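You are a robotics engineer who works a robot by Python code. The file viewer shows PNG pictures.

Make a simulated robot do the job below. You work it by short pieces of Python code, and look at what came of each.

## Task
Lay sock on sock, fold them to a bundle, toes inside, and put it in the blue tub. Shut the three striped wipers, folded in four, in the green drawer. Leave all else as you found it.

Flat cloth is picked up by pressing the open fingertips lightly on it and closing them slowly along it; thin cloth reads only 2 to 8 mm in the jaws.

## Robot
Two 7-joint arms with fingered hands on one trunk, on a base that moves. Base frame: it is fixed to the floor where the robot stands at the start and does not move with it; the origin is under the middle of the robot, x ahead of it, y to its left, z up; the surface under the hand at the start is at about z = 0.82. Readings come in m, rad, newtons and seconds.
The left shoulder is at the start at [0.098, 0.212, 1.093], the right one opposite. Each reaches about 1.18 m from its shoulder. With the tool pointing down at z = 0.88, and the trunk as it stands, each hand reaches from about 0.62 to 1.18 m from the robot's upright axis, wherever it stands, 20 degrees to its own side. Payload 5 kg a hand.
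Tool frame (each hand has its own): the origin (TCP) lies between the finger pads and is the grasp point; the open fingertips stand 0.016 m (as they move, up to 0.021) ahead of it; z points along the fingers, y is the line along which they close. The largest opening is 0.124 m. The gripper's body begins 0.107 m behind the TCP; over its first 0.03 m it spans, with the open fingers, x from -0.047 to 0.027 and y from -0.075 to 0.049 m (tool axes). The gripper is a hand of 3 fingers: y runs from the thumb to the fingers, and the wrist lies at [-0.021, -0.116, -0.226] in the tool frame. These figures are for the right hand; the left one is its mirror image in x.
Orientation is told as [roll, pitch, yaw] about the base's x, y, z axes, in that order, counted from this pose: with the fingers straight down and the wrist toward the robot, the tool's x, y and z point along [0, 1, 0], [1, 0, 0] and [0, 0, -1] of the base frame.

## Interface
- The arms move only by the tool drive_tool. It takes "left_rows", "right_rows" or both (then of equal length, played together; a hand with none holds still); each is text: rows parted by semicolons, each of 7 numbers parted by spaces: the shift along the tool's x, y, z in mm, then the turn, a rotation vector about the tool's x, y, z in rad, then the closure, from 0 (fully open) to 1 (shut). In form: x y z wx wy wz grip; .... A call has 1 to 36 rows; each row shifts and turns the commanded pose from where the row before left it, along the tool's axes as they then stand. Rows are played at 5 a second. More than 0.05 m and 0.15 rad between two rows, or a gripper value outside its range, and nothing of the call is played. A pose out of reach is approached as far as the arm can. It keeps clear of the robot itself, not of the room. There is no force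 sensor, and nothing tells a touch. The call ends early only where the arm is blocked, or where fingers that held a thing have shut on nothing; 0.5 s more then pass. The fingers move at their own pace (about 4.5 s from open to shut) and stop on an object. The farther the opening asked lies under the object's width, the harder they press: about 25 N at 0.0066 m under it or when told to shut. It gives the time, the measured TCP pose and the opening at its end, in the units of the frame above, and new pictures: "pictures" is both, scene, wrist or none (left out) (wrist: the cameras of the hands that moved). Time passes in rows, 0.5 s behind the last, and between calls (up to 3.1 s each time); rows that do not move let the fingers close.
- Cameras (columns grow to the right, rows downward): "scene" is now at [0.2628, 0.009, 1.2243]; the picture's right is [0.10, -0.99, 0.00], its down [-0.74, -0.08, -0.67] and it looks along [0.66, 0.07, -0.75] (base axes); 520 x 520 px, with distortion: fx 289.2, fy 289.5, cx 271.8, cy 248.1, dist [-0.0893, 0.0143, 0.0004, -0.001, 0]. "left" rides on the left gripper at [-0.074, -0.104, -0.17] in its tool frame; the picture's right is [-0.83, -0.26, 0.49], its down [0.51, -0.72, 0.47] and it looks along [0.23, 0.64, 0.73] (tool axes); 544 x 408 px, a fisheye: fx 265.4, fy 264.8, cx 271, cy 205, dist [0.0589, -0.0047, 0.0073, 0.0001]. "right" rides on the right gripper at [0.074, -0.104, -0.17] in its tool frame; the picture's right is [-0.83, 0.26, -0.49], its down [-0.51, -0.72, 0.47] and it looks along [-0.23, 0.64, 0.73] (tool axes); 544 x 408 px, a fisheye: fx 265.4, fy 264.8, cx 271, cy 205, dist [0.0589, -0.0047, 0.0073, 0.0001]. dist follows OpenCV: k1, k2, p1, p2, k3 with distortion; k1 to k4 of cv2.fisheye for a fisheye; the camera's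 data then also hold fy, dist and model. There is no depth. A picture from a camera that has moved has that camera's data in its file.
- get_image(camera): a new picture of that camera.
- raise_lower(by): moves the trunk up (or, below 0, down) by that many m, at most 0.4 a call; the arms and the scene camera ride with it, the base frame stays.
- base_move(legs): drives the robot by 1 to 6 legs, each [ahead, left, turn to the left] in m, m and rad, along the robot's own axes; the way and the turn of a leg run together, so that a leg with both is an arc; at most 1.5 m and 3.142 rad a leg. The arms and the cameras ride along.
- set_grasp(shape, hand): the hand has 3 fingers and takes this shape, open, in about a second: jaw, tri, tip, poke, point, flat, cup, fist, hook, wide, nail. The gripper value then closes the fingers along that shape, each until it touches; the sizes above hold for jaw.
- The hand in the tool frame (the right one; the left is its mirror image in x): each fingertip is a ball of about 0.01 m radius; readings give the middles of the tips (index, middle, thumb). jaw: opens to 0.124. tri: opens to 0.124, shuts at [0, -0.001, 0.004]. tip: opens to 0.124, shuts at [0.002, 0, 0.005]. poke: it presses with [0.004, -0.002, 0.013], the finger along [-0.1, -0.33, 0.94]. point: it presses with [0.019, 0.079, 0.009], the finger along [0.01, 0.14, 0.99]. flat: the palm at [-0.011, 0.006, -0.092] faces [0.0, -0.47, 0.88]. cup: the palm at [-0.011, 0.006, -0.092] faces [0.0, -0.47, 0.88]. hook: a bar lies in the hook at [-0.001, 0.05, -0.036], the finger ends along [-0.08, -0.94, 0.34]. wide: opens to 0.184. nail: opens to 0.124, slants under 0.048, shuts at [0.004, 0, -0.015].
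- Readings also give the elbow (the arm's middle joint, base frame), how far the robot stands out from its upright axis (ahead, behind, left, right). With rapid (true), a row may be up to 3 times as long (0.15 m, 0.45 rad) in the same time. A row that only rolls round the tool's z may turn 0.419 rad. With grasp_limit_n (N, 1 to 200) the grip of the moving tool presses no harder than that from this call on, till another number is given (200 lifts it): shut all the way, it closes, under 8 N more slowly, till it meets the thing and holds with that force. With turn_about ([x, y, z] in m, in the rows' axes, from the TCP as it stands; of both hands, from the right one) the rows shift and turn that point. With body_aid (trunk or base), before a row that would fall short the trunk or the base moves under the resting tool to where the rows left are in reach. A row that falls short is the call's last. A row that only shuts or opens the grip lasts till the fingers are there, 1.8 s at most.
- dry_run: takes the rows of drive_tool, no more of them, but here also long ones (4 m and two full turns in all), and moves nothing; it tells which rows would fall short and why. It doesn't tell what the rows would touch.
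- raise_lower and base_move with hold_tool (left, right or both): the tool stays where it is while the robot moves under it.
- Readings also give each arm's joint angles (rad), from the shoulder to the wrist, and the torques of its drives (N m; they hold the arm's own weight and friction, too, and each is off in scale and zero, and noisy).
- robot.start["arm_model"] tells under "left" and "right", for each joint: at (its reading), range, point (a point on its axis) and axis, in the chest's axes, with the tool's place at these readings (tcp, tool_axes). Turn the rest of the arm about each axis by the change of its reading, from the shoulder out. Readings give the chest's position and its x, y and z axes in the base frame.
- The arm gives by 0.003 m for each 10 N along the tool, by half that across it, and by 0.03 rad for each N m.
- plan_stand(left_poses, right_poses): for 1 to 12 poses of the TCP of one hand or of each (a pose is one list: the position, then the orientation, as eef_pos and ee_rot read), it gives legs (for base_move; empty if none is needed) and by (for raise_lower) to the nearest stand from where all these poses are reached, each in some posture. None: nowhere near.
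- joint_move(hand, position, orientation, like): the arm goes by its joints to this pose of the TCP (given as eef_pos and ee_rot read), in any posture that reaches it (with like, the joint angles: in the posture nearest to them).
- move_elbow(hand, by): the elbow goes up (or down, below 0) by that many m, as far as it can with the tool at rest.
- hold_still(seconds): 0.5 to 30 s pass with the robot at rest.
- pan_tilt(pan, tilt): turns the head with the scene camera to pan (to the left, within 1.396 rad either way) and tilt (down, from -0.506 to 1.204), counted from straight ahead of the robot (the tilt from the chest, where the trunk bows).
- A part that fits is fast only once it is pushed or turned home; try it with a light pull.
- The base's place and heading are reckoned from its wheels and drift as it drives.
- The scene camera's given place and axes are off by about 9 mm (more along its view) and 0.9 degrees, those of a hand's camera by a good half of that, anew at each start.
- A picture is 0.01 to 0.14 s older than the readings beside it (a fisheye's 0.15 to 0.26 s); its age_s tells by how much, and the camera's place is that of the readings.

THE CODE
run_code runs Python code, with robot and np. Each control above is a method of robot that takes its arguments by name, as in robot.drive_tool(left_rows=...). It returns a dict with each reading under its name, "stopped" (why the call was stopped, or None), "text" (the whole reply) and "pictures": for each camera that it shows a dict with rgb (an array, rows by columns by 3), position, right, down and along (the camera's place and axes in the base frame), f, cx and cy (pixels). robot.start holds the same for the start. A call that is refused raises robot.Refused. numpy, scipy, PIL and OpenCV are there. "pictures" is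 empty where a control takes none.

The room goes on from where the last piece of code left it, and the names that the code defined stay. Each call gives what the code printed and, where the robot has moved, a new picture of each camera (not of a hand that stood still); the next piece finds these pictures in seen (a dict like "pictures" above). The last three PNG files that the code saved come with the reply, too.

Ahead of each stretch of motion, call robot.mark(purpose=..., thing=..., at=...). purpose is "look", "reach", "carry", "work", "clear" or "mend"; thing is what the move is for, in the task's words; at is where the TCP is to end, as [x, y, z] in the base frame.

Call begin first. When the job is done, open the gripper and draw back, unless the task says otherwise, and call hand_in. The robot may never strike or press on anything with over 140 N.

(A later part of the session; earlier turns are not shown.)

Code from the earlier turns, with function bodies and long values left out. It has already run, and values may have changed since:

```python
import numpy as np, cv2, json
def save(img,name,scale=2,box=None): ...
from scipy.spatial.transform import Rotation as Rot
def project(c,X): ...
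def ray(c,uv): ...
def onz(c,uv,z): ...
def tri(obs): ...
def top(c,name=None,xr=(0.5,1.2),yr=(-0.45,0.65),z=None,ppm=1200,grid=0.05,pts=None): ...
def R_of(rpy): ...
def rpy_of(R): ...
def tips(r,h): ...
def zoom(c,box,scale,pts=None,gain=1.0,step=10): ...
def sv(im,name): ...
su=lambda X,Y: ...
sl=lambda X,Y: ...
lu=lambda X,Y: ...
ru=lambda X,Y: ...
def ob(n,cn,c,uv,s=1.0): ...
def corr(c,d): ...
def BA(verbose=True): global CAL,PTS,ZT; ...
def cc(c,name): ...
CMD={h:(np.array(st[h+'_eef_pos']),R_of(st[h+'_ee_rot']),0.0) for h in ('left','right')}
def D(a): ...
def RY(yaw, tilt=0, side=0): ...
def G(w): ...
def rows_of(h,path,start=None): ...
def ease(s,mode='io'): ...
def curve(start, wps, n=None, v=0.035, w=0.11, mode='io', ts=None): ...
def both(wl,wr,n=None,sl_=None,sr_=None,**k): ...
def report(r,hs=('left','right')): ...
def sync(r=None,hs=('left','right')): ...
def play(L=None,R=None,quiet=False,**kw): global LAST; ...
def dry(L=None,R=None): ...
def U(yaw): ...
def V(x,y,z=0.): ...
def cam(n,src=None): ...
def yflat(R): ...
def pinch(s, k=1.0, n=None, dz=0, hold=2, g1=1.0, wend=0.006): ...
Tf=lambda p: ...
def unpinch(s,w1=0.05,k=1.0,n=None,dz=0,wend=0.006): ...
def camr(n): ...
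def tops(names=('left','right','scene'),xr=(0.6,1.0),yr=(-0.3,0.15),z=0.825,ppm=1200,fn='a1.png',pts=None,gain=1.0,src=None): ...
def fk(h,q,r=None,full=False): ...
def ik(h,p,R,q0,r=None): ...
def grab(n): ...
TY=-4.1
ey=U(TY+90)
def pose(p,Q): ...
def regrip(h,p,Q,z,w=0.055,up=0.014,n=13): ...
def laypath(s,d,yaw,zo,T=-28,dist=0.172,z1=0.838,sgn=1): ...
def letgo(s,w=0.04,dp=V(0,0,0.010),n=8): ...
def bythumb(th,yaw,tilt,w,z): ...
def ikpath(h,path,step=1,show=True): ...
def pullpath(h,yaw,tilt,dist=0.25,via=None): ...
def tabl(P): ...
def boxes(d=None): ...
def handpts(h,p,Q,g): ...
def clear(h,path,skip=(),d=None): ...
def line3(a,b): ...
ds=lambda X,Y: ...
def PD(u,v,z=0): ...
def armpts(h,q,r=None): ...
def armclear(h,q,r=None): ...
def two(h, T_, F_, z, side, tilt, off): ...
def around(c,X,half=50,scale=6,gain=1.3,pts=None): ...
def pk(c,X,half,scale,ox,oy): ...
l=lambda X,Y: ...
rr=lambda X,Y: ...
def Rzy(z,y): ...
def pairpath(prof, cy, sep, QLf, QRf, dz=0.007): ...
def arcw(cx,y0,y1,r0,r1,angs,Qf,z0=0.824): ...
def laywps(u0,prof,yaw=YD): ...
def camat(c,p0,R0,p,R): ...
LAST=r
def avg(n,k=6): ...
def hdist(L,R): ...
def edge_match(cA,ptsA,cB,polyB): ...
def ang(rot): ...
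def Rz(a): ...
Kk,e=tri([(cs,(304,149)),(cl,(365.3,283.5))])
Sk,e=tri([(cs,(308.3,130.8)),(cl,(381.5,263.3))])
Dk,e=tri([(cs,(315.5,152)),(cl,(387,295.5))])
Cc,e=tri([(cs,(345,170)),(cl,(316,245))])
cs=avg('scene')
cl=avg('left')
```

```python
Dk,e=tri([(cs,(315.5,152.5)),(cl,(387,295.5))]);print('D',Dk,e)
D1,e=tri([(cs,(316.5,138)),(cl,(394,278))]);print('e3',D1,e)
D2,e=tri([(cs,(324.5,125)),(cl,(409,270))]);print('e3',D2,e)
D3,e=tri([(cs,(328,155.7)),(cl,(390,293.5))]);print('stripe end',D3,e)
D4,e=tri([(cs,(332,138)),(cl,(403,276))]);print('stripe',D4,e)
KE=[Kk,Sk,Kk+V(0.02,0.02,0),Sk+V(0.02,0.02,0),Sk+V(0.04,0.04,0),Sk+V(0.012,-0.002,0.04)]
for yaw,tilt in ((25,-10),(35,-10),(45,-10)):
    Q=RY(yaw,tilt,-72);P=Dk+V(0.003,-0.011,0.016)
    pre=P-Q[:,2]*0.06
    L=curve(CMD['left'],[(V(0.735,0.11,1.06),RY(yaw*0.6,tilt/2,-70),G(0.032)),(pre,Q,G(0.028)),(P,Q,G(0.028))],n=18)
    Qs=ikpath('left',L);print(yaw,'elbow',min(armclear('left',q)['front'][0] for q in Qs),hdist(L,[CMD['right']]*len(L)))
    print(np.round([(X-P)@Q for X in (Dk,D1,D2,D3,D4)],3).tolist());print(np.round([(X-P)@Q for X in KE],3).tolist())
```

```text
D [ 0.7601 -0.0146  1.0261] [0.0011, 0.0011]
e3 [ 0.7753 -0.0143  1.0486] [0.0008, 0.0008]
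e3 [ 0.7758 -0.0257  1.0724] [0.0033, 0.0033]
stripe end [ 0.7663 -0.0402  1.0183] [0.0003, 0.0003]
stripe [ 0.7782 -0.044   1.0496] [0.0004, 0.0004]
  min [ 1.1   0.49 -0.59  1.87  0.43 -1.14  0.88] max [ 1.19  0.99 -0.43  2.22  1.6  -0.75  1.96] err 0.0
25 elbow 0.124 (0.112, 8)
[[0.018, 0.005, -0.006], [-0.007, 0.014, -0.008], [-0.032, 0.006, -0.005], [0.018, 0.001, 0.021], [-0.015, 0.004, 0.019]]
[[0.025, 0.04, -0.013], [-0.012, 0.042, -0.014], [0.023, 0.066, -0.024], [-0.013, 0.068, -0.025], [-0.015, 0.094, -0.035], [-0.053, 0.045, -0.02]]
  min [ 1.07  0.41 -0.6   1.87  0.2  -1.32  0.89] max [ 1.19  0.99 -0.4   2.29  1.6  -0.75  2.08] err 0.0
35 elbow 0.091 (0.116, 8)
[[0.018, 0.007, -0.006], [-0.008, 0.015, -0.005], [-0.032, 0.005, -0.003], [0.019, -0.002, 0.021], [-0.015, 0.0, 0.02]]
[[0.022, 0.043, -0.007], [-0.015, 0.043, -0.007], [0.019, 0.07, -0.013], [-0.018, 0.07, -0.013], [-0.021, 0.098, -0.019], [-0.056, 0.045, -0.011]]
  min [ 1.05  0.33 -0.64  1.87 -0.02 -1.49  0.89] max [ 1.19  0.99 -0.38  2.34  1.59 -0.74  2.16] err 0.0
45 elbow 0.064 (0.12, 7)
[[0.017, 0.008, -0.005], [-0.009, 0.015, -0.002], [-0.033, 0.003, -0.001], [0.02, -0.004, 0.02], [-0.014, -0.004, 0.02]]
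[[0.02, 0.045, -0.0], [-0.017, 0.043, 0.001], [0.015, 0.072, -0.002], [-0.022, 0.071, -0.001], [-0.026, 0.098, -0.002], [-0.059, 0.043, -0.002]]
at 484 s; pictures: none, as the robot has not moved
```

```python
QD=RY(25,-14,-68);PD_=Dk+V(0.003,-0.011,0.016)+QD@V(0,0.005,0)
pre=PD_-QD[:,2]*0.065
L=curve(CMD['left'],[(V(0.745,0.12,1.07),RY(14,-7,-66),G(0.032)),(pre,QD,G(0.026))],n=11)
Qs=ikpath('left',L+[(PD_,QD,0.8)]);print(armclear('left',Qs[-1]));dry(L=L)
robot.mark(purpose='reach',thing='purple striped wiper',at=PD_.round(3).tolist())
r=play(L=L)
print(r['left_elbow'],armclear('left',r['left_joint angles'])['front'])
cs=grab('scene');cl=grab('left')
pts=[Dk,D1,D3,D4,Kk,Sk]
sv(np.hstack([around(cs,Dk,45,10,gain=1.6,pts=pts),around(cl,Dk,45,10,gain=1.6,pts=pts)]),'a.png')
```

```text
min [ 1.19  0.54 -0.65  1.87  0.54 -1.19  0.91] max [ 1.26  0.98 -0.44  2.19  1.59 -0.8   2.  ] err 0.0
{'front': (0.159, 1), 'handle': (0.331, 2), 'table': (0.245, 3), 'sideL': (0.177, 1), 'sideR': (0.491, 8)}
every row is in reach
left fingertips at the last pose, as now bent (base frame): [[0.777, 0.04, 1.064], [0.769, 0.046, 1.041], [0.721, 0.018, 1.071]]
l t=486.8 [0.7469 0.0338 1.0652] err mm [-0.5  0.2  0.7] rot 0.003 w 0.0258 tipz [1.0656 1.0448 1.0698] tq [34.99, 13.76, 13.99, 5.87]
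[0.3579, 0.4991, 0.9169] (0.22, 2)
at 487 s; pictures: scene, left, a.png
```

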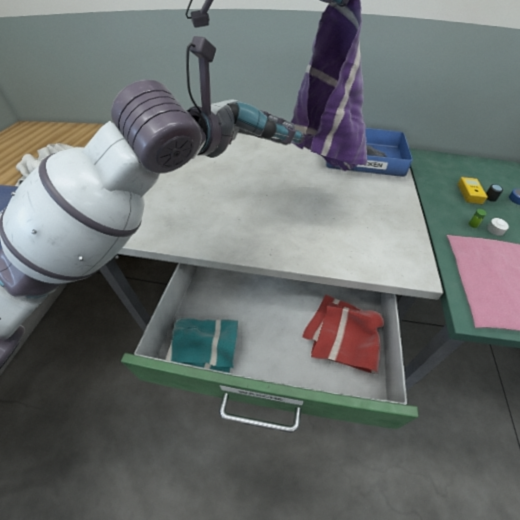

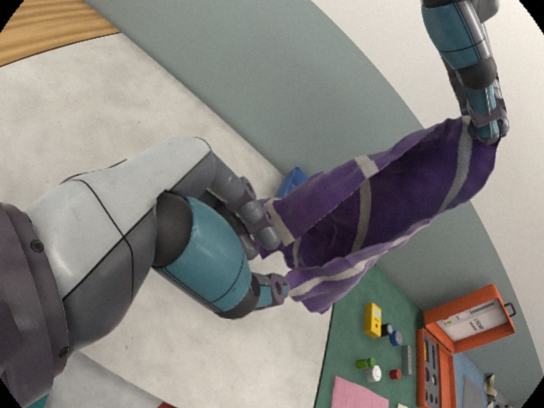

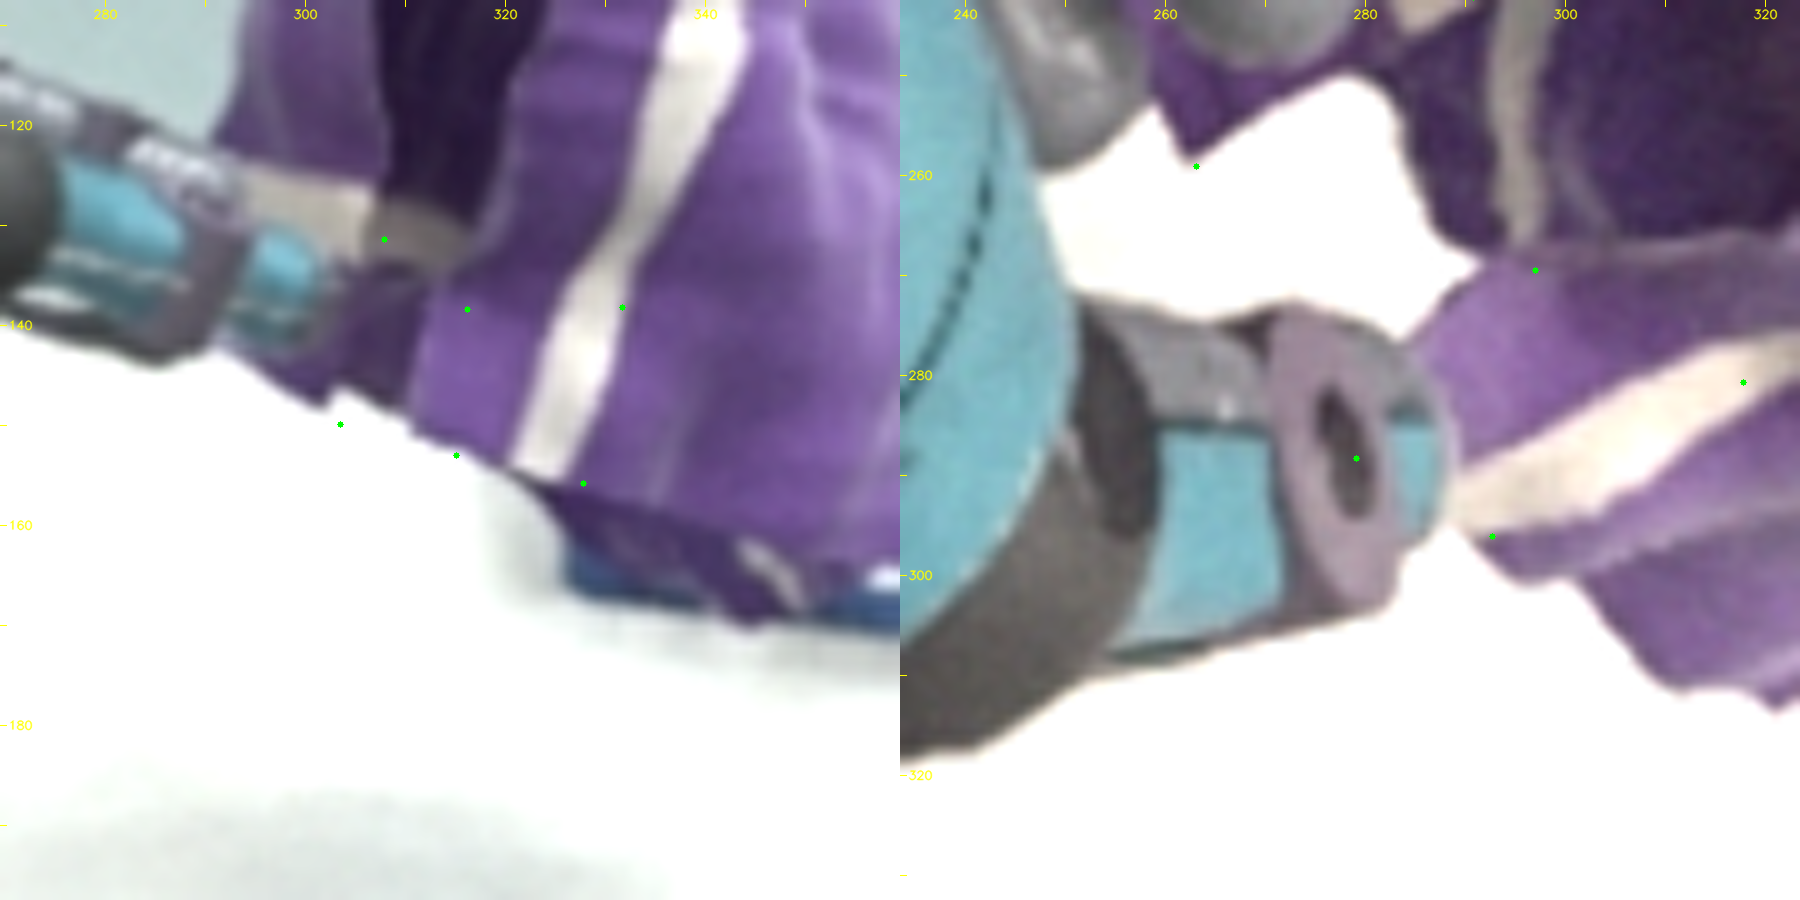

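```python
ims=[]
for i in range(2):
    cs=grab('scene');cl=grab('left')
    ims.append(np.hstack([zoom(cs,(285,115,345,170),14,gain=1.6,pts=pts),zoom(cl,(250,250,330,305),14,gain=1.6,pts=pts)]))
sv(np.vstack(ims),'a.png')
```

```text
at 487 s; pictures: a.png
```

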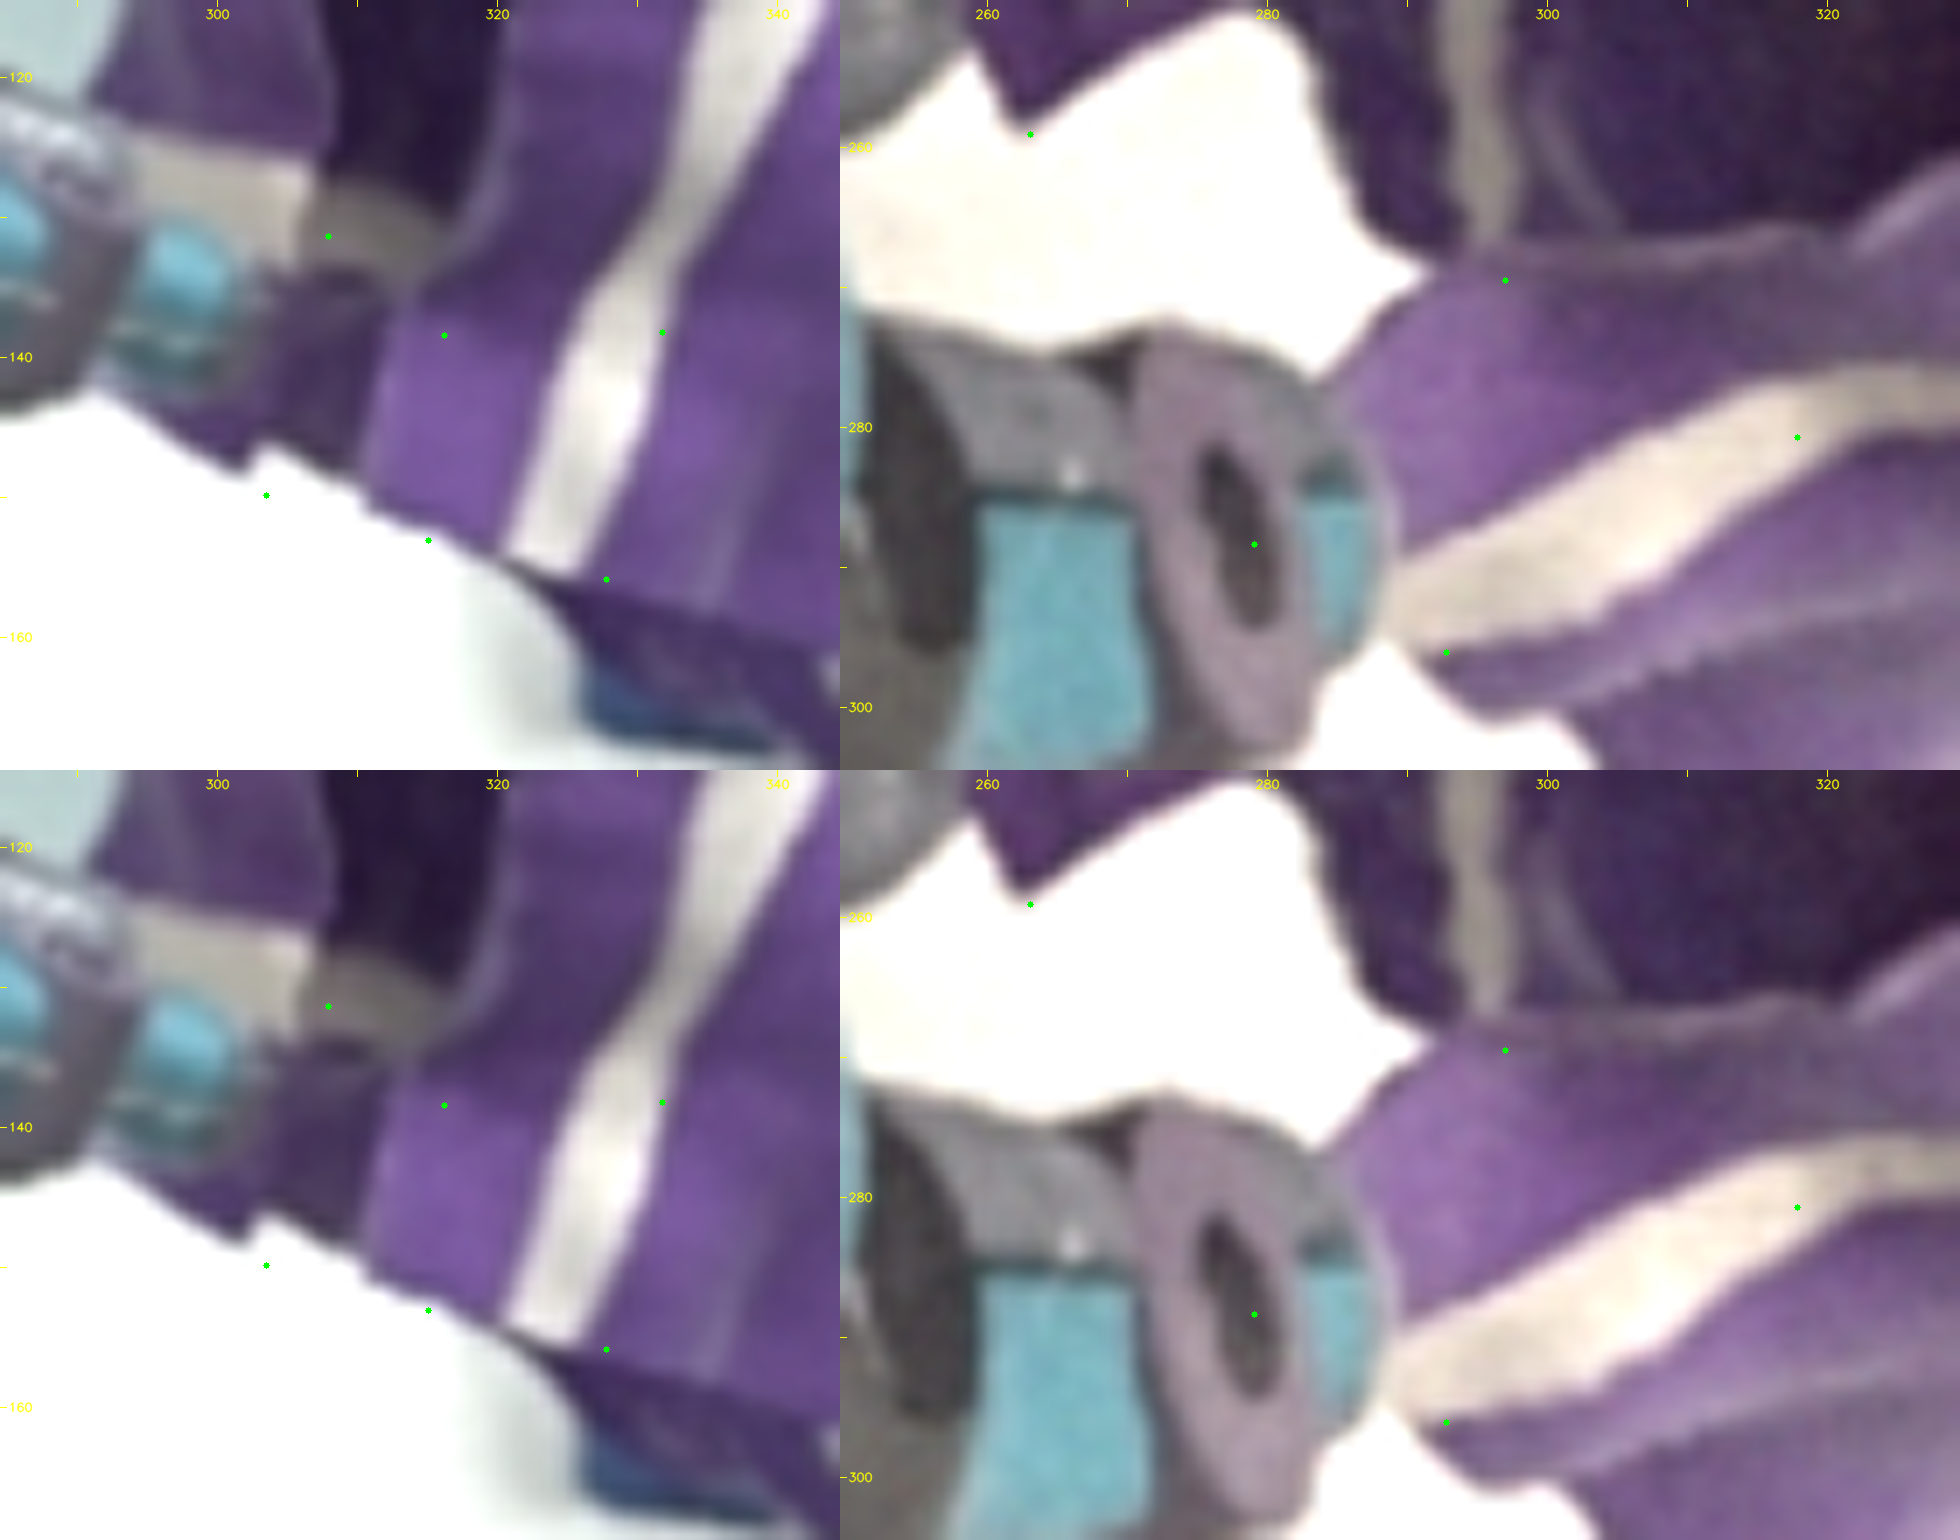

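```python
D1,e=tri([(cs,(312.8,136)),(cl,(294,267))]);print('e3',D1,e)
D3,e=tri([(cs,(323,155)),(cl,(287,293))]);print('stripe end',D3,e)
D4,e=tri([(cs,(329,135.5)),(cl,(318,277.5))]);print('stripe',D4,e)
Kk,e=tri([(cs,(302,148.5)),(cl,(262.7,259.5))]);print('K',Kk,e)
d=ray(cs,(310.5,151))[0];Dk=cs['position']+d*((D3[0]-0.005-cs['position'][0])/d[0]);print('D',Dk,project(cl,Dk))
pL=np.array(LAST['left_eef_pos']);RL=R_of(LAST['left_ee_rot'])
for n,X in zip(('D','e3','stripe end','stripe','K'),(Dk,D1,D3,D4,Kk)): print(n,((X-pL)@RL).round(4))
```

```text
e3 [ 0.7717 -0.0066  1.0542] [0.0008, 0.0008]
stripe end [ 0.7644 -0.0303  1.0204] [0.0003, 0.0003]
stripe [ 0.7765 -0.0377  1.0556] [0.0001, 0.0001]
K [0.7821 0.0112 1.0219] [0.0002, 0.0002]
D [ 0.7594 -0.0052  1.0302] [[274.8741 283.5495]]
D [0.0175 0.0033 0.0509]
e3 [-0.0089  0.0078  0.0472]
stripe end [ 0.0184 -0.0002  0.078 ]
stripe [-0.0195 -0.0011  0.0755]
K [0.0208 0.032  0.0466]
at 487 s; pictures: none, as the robot has not moved
```

```python
p0,Q0,g0=CMD['left'];Dg=p0+Q0@V(0.002,0.0005,0.060)
L=curve(CMD['left'],[(Dg,Q0,G(0.024))],n=6)+[(Dg,Q0,G(0.014)),(Dg,Q0,G(0.005)),(Dg,Q0,1.0),(Dg,Q0,1.0)]
dry(L=L)
r=play(L=L)
cs=grab('scene');cl=grab('left')
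sv(np.hstack([around(cs,Dg,45,10,gain=1.6),around(cl,Dg,45,10,gain=1.6)]),'a.png')
```

```text
every row is in reach
left fingertips at the last pose, as now bent (base frame): [[0.789, -0.015, 1.041], [0.781, -0.009, 1.02], [0.746, -0.03, 1.046]]
l t=490.8 [ 0.7655 -0.0174  1.0412] err mm [-0.2  1.   0.4] rot 0.001 w 0.0032 tipz [1.0454 1.0249 1.043 ] tq [37.28, 7.66, 12.27, 6.24]
at 491 s; pictures: scene, left, a.png
```

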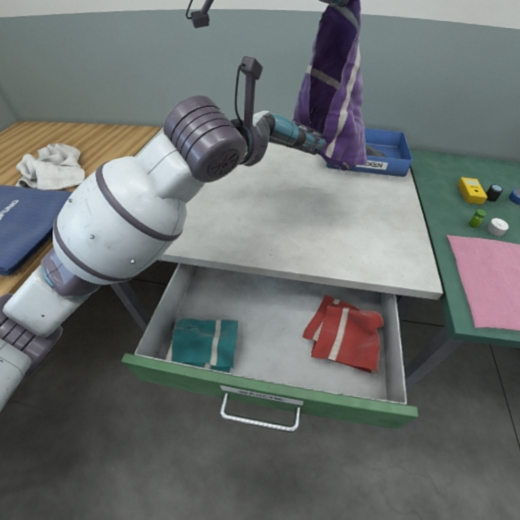

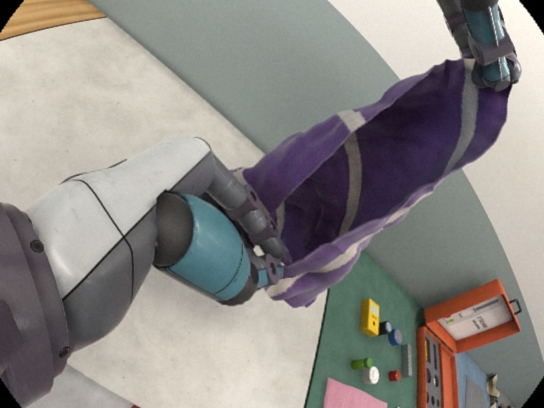

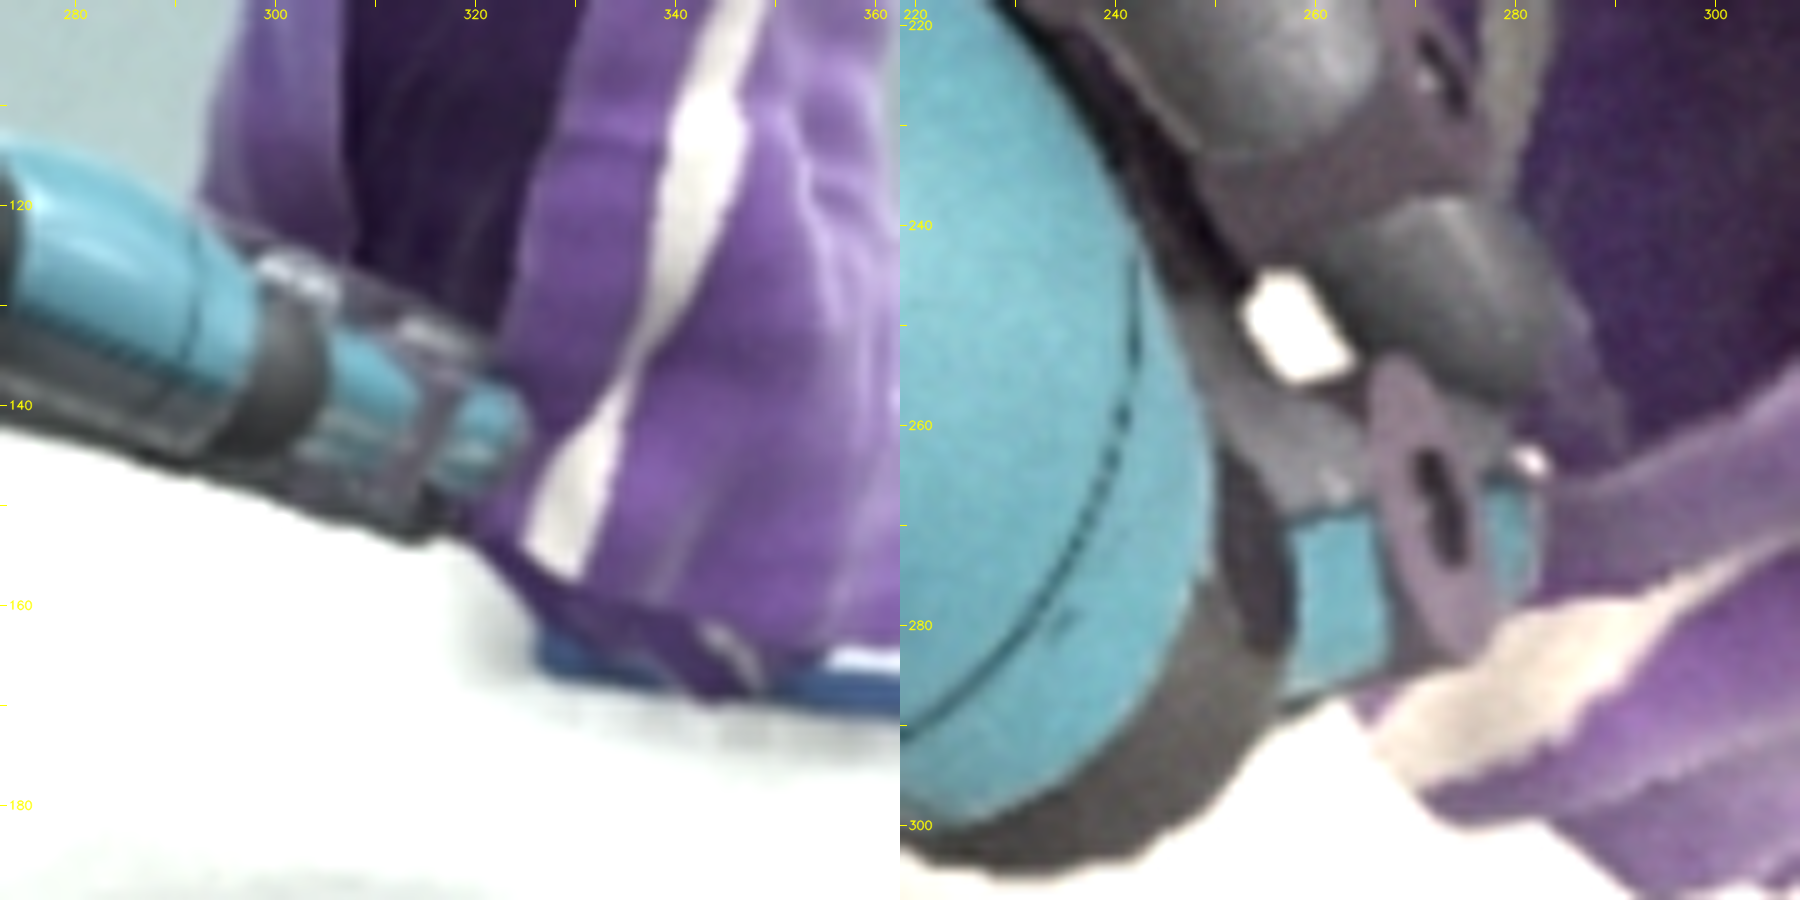

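```python
def QRr(roll,inc,yaw=TY): return Rz(yaw)@Rot.from_euler('x',-D(inc)).as_matrix()@RY(0,roll,90)
mid=V(0.73,0.125,1.16);sep=0.24
QL=RY(TY,0,-8);PL=mid+ey*sep/2;PR=mid-ey*sep/2+V(0,0,0.004)
wl=[(V(0.752,0.085,1.07),RY(12,-8,-50),1.0),(V(0.742,0.175,1.11),RY(3,-3,-30),1.0),(V(0.739,0.225,1.145),RY(-2,0,-15),1.0),(PL,QL,1.0)]
wr=[(V(0.825,-0.03,1.235),RY(-10,-2,-22),1.0),(V(0.785,-0.02,1.205),RY(-8,-30,30),1.0),(V(0.745,-0.005,1.18),RY(-5,-88,68),1.0),(PR,QRr(-150,8),1.0)]
L,R=both(wl,wr,n=36,ts=[1.0,1.15,1.25,1.25])
print([round(float(np.linalg.norm(a[0]-b[0])),3) for a,b in zip(L,R)],hdist(L,R))
print(max(Rot.from_matrix(a[1].T@b[1]).magnitude() for a,b in zip(R,R[1:])))
Qs=ikpath('left',L);print(min(armclear('left',q)['front'][0] for q in Qs));ikpath('right',R);dry(L,R)
```

```text
[0.236, 0.233, 0.229, 0.226, 0.223, 0.22, 0.218, 0.216, 0.214, 0.214, 0.214, 0.214, 0.215, 0.216, 0.218, 0.22, 0.221, 0.223, 0.224, 0.226, 0.227, 0.229, 0.231, 0.232, 0.233, 0.234, 0.235, 0.237, 0.238, 0.238, 0.239, 0.24, 0.24, 0.24, 0.24, 0.24] (0.105, 7)
0.1551500842449823
  min [ 1.29  0.6  -0.76  1.92  0.59 -1.64  0.78] max [ 1.84  0.93 -0.65  2.12  1.25 -1.16  2.  ] err 0.0
0.186
  min [ 2.05 -0.03 -2.04  1.17 -2.13  1.37 -2.45] max [ 2.63  0.72 -1.24  1.53 -0.47  2.01 -0.08] err 0.0
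every row is in reach
left fingertips at the last pose, as now bent (base frame): [[0.747, 0.235, 1.158], [0.745, 0.26, 1.156], [0.731, 0.245, 1.159]]
right fingertips at the last pose, as now bent (base frame): [[0.717, 0.007, 1.155], [0.709, 0.008, 1.176], [0.726, 0.005, 1.169]]
at 491 s; pictures: scene
```

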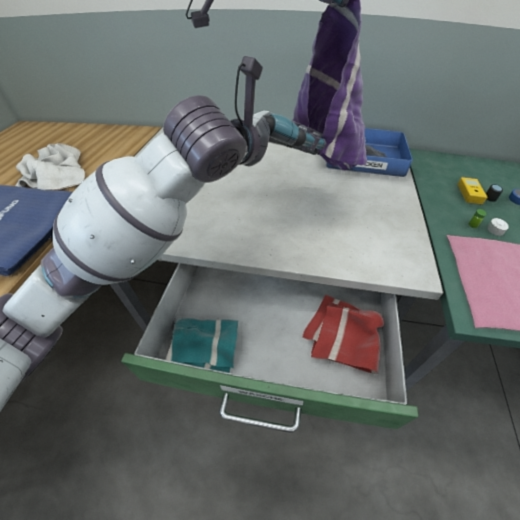

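```python
wr[-1]=(PR,QRr(-145,8),1.0)
Rs=[CMD['right'][1]]+[w[1] for w in wr];ts=[float(Rot.from_matrix(a.T@b).magnitude()) for a,b in zip(Rs,Rs[1:])];print(np.round(ts,2))
L,R=both(wl,wr,n=36,ts=ts)
mx=max(Rot.from_matrix(a[1].T@b[1]).magnitude() for a,b in zip(R,R[1:]));print(mx,max(float(np.linalg.norm(a[0]-b[0])) for a,b in zip(L,R)),hdist(L,R))
t=dry(L,R)['text']
assert mx<0.149 and 'every row is in reach' in t and 'short' not in t
robot.mark(purpose='work',thing='purple striped wiper',at=PL.round(3).tolist())
r=play(L,R)
cs=grab('scene');cr=grab('right');cl=grab('left')
sv(zoom(cs,(130,20,360,250),4,gain=1.3),'a.png')
sv(np.vstack([cv2.resize(cr['rgb'],None,fx=2,fy=2,interpolation=cv2.INTER_CUBIC),cv2.resize(cl['rgb'],None,fx=2,fy=2,interpolation=cv2.INTER_CUBIC)]),'b.png')
```

```text
[0.87 1.01 1.17 1.09]
0.14750860085032216 0.24003498181519659 (0.105, 6)
every row is in reach
left fingertips at the last pose, as now bent (base frame): [[0.747, 0.235, 1.157], [0.745, 0.259, 1.156], [0.731, 0.245, 1.158]]
right fingertips at the last pose, as now bent (base frame): [[0.718, 0.007, 1.154], [0.709, 0.008, 1.175], [0.725, 0.005, 1.17]]
l t=499.1 [0.7378 0.2448 1.1595] err mm [-0.8  0.1 -0.5] rot 0.003 w 0.0014 tipz [1.1559 1.1545 1.1584] tq [39.08, 7.7, 14.8, 0.59]
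r t=499.1 [0.7219 0.0042 1.1661] err mm [ 0.5 -1.1  2.1] rot 0.004 w 0.0014 tipz [1.1527 1.1749 1.1691] tq [39.03, -0.69, 17.77, 3.58]
at 499 s; pictures: scene, right, left, a.png, b.png
```

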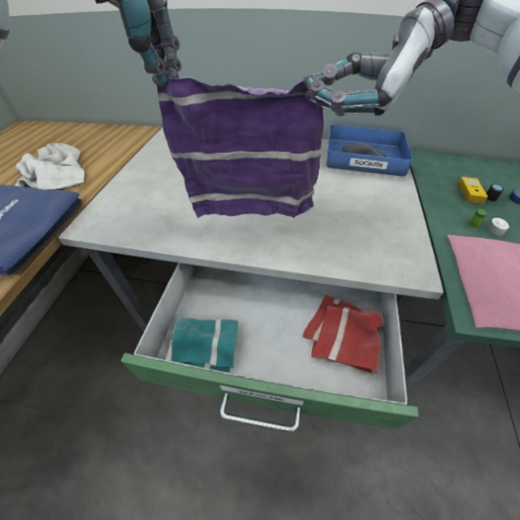

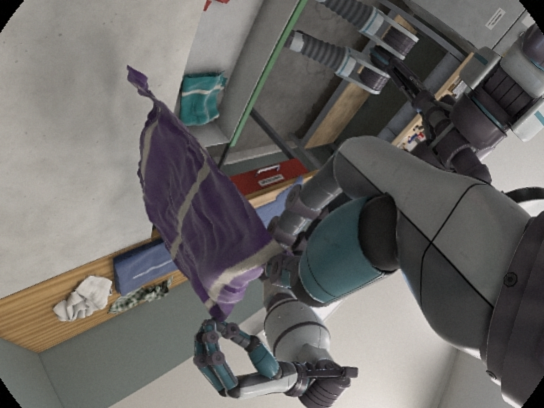

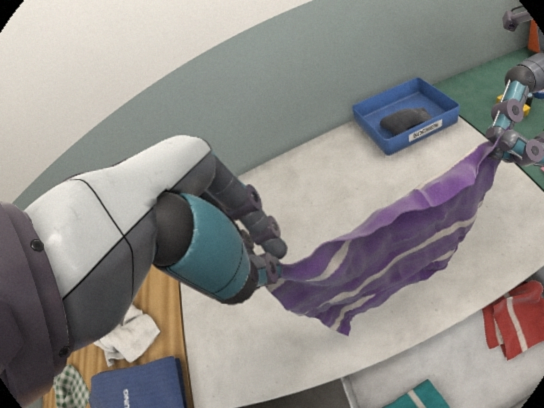

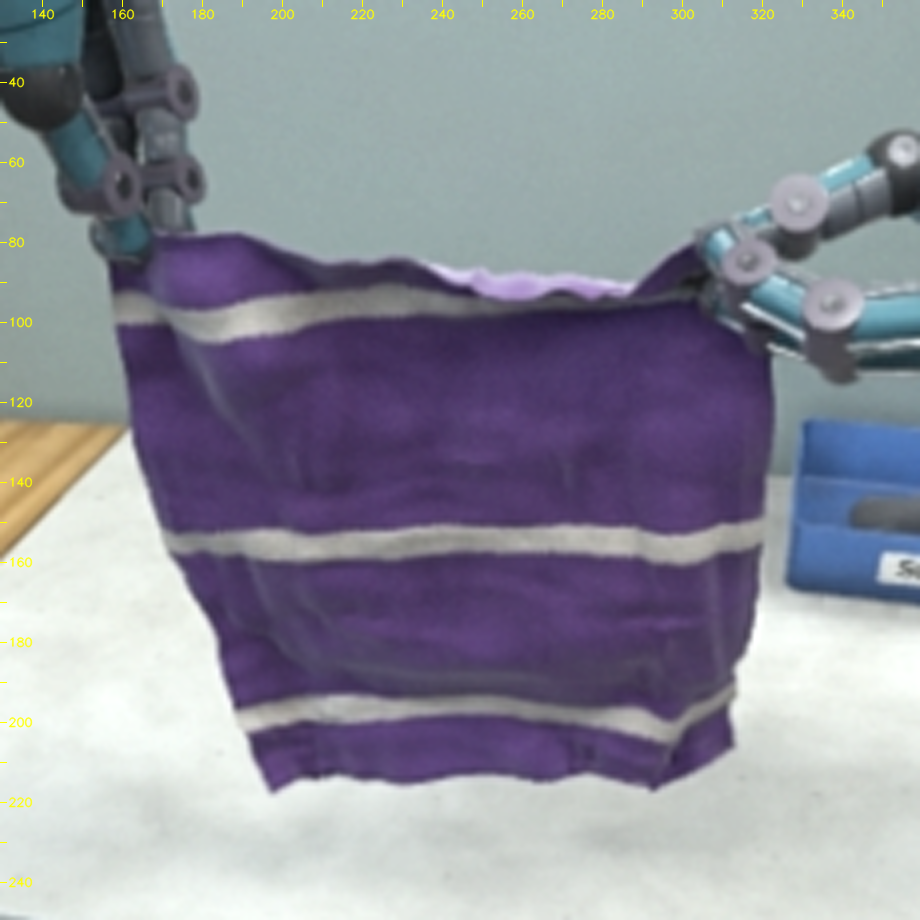

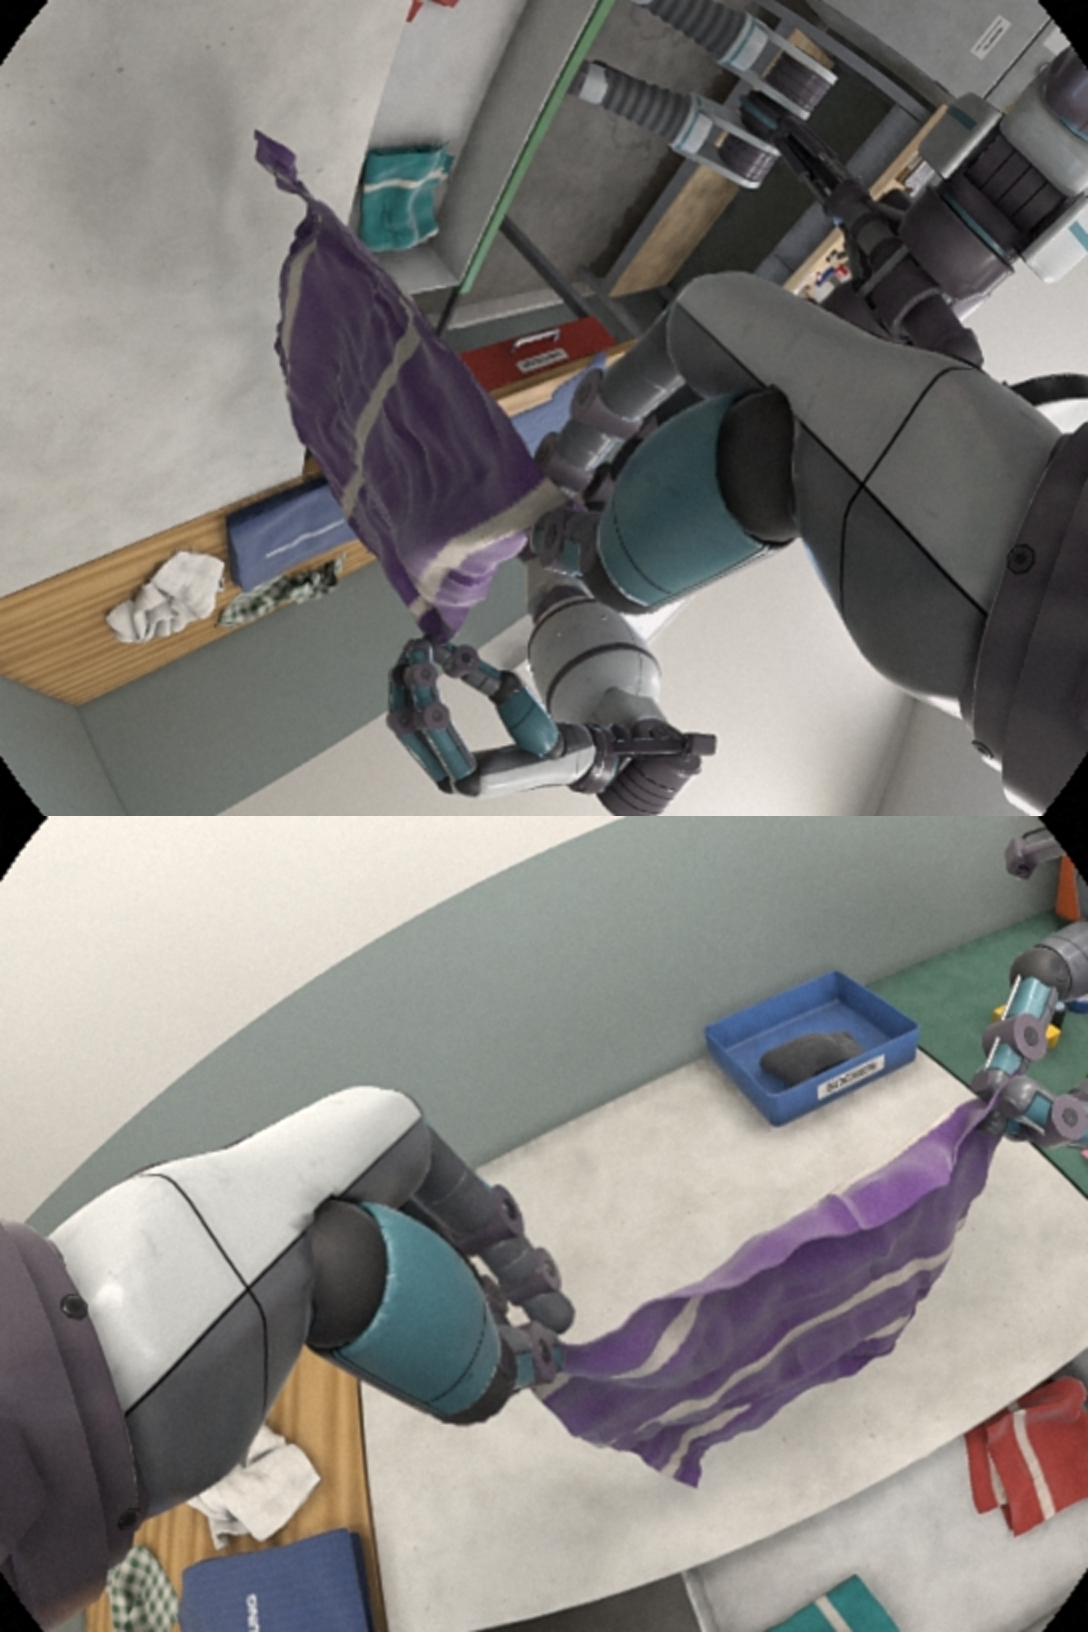

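```python
cs=avg('scene');cr=avg('right');cl=avg('left')
sv(zoom(cs,(145,60,345,230),7,gain=1.6),'a.png')
sv(np.hstack([zoom(cl,(255,130,520,345),4,gain=1.4),zoom(cr,(110,55,300,270),4,gain=1.6)]),'b.png')
sv(np.hstack([zoom(cr,(190,210,310,340),7,gain=1.7),zoom(cl,(460,110,544,200),10,gain=1.4)[:910] if False else cv2.resize(zoom(cl,(460,110,544,200),10,gain=1.4),(850,910))]),'c.png')
```

```text
at 499 s; pictures: a.png, b.png, c.png
```

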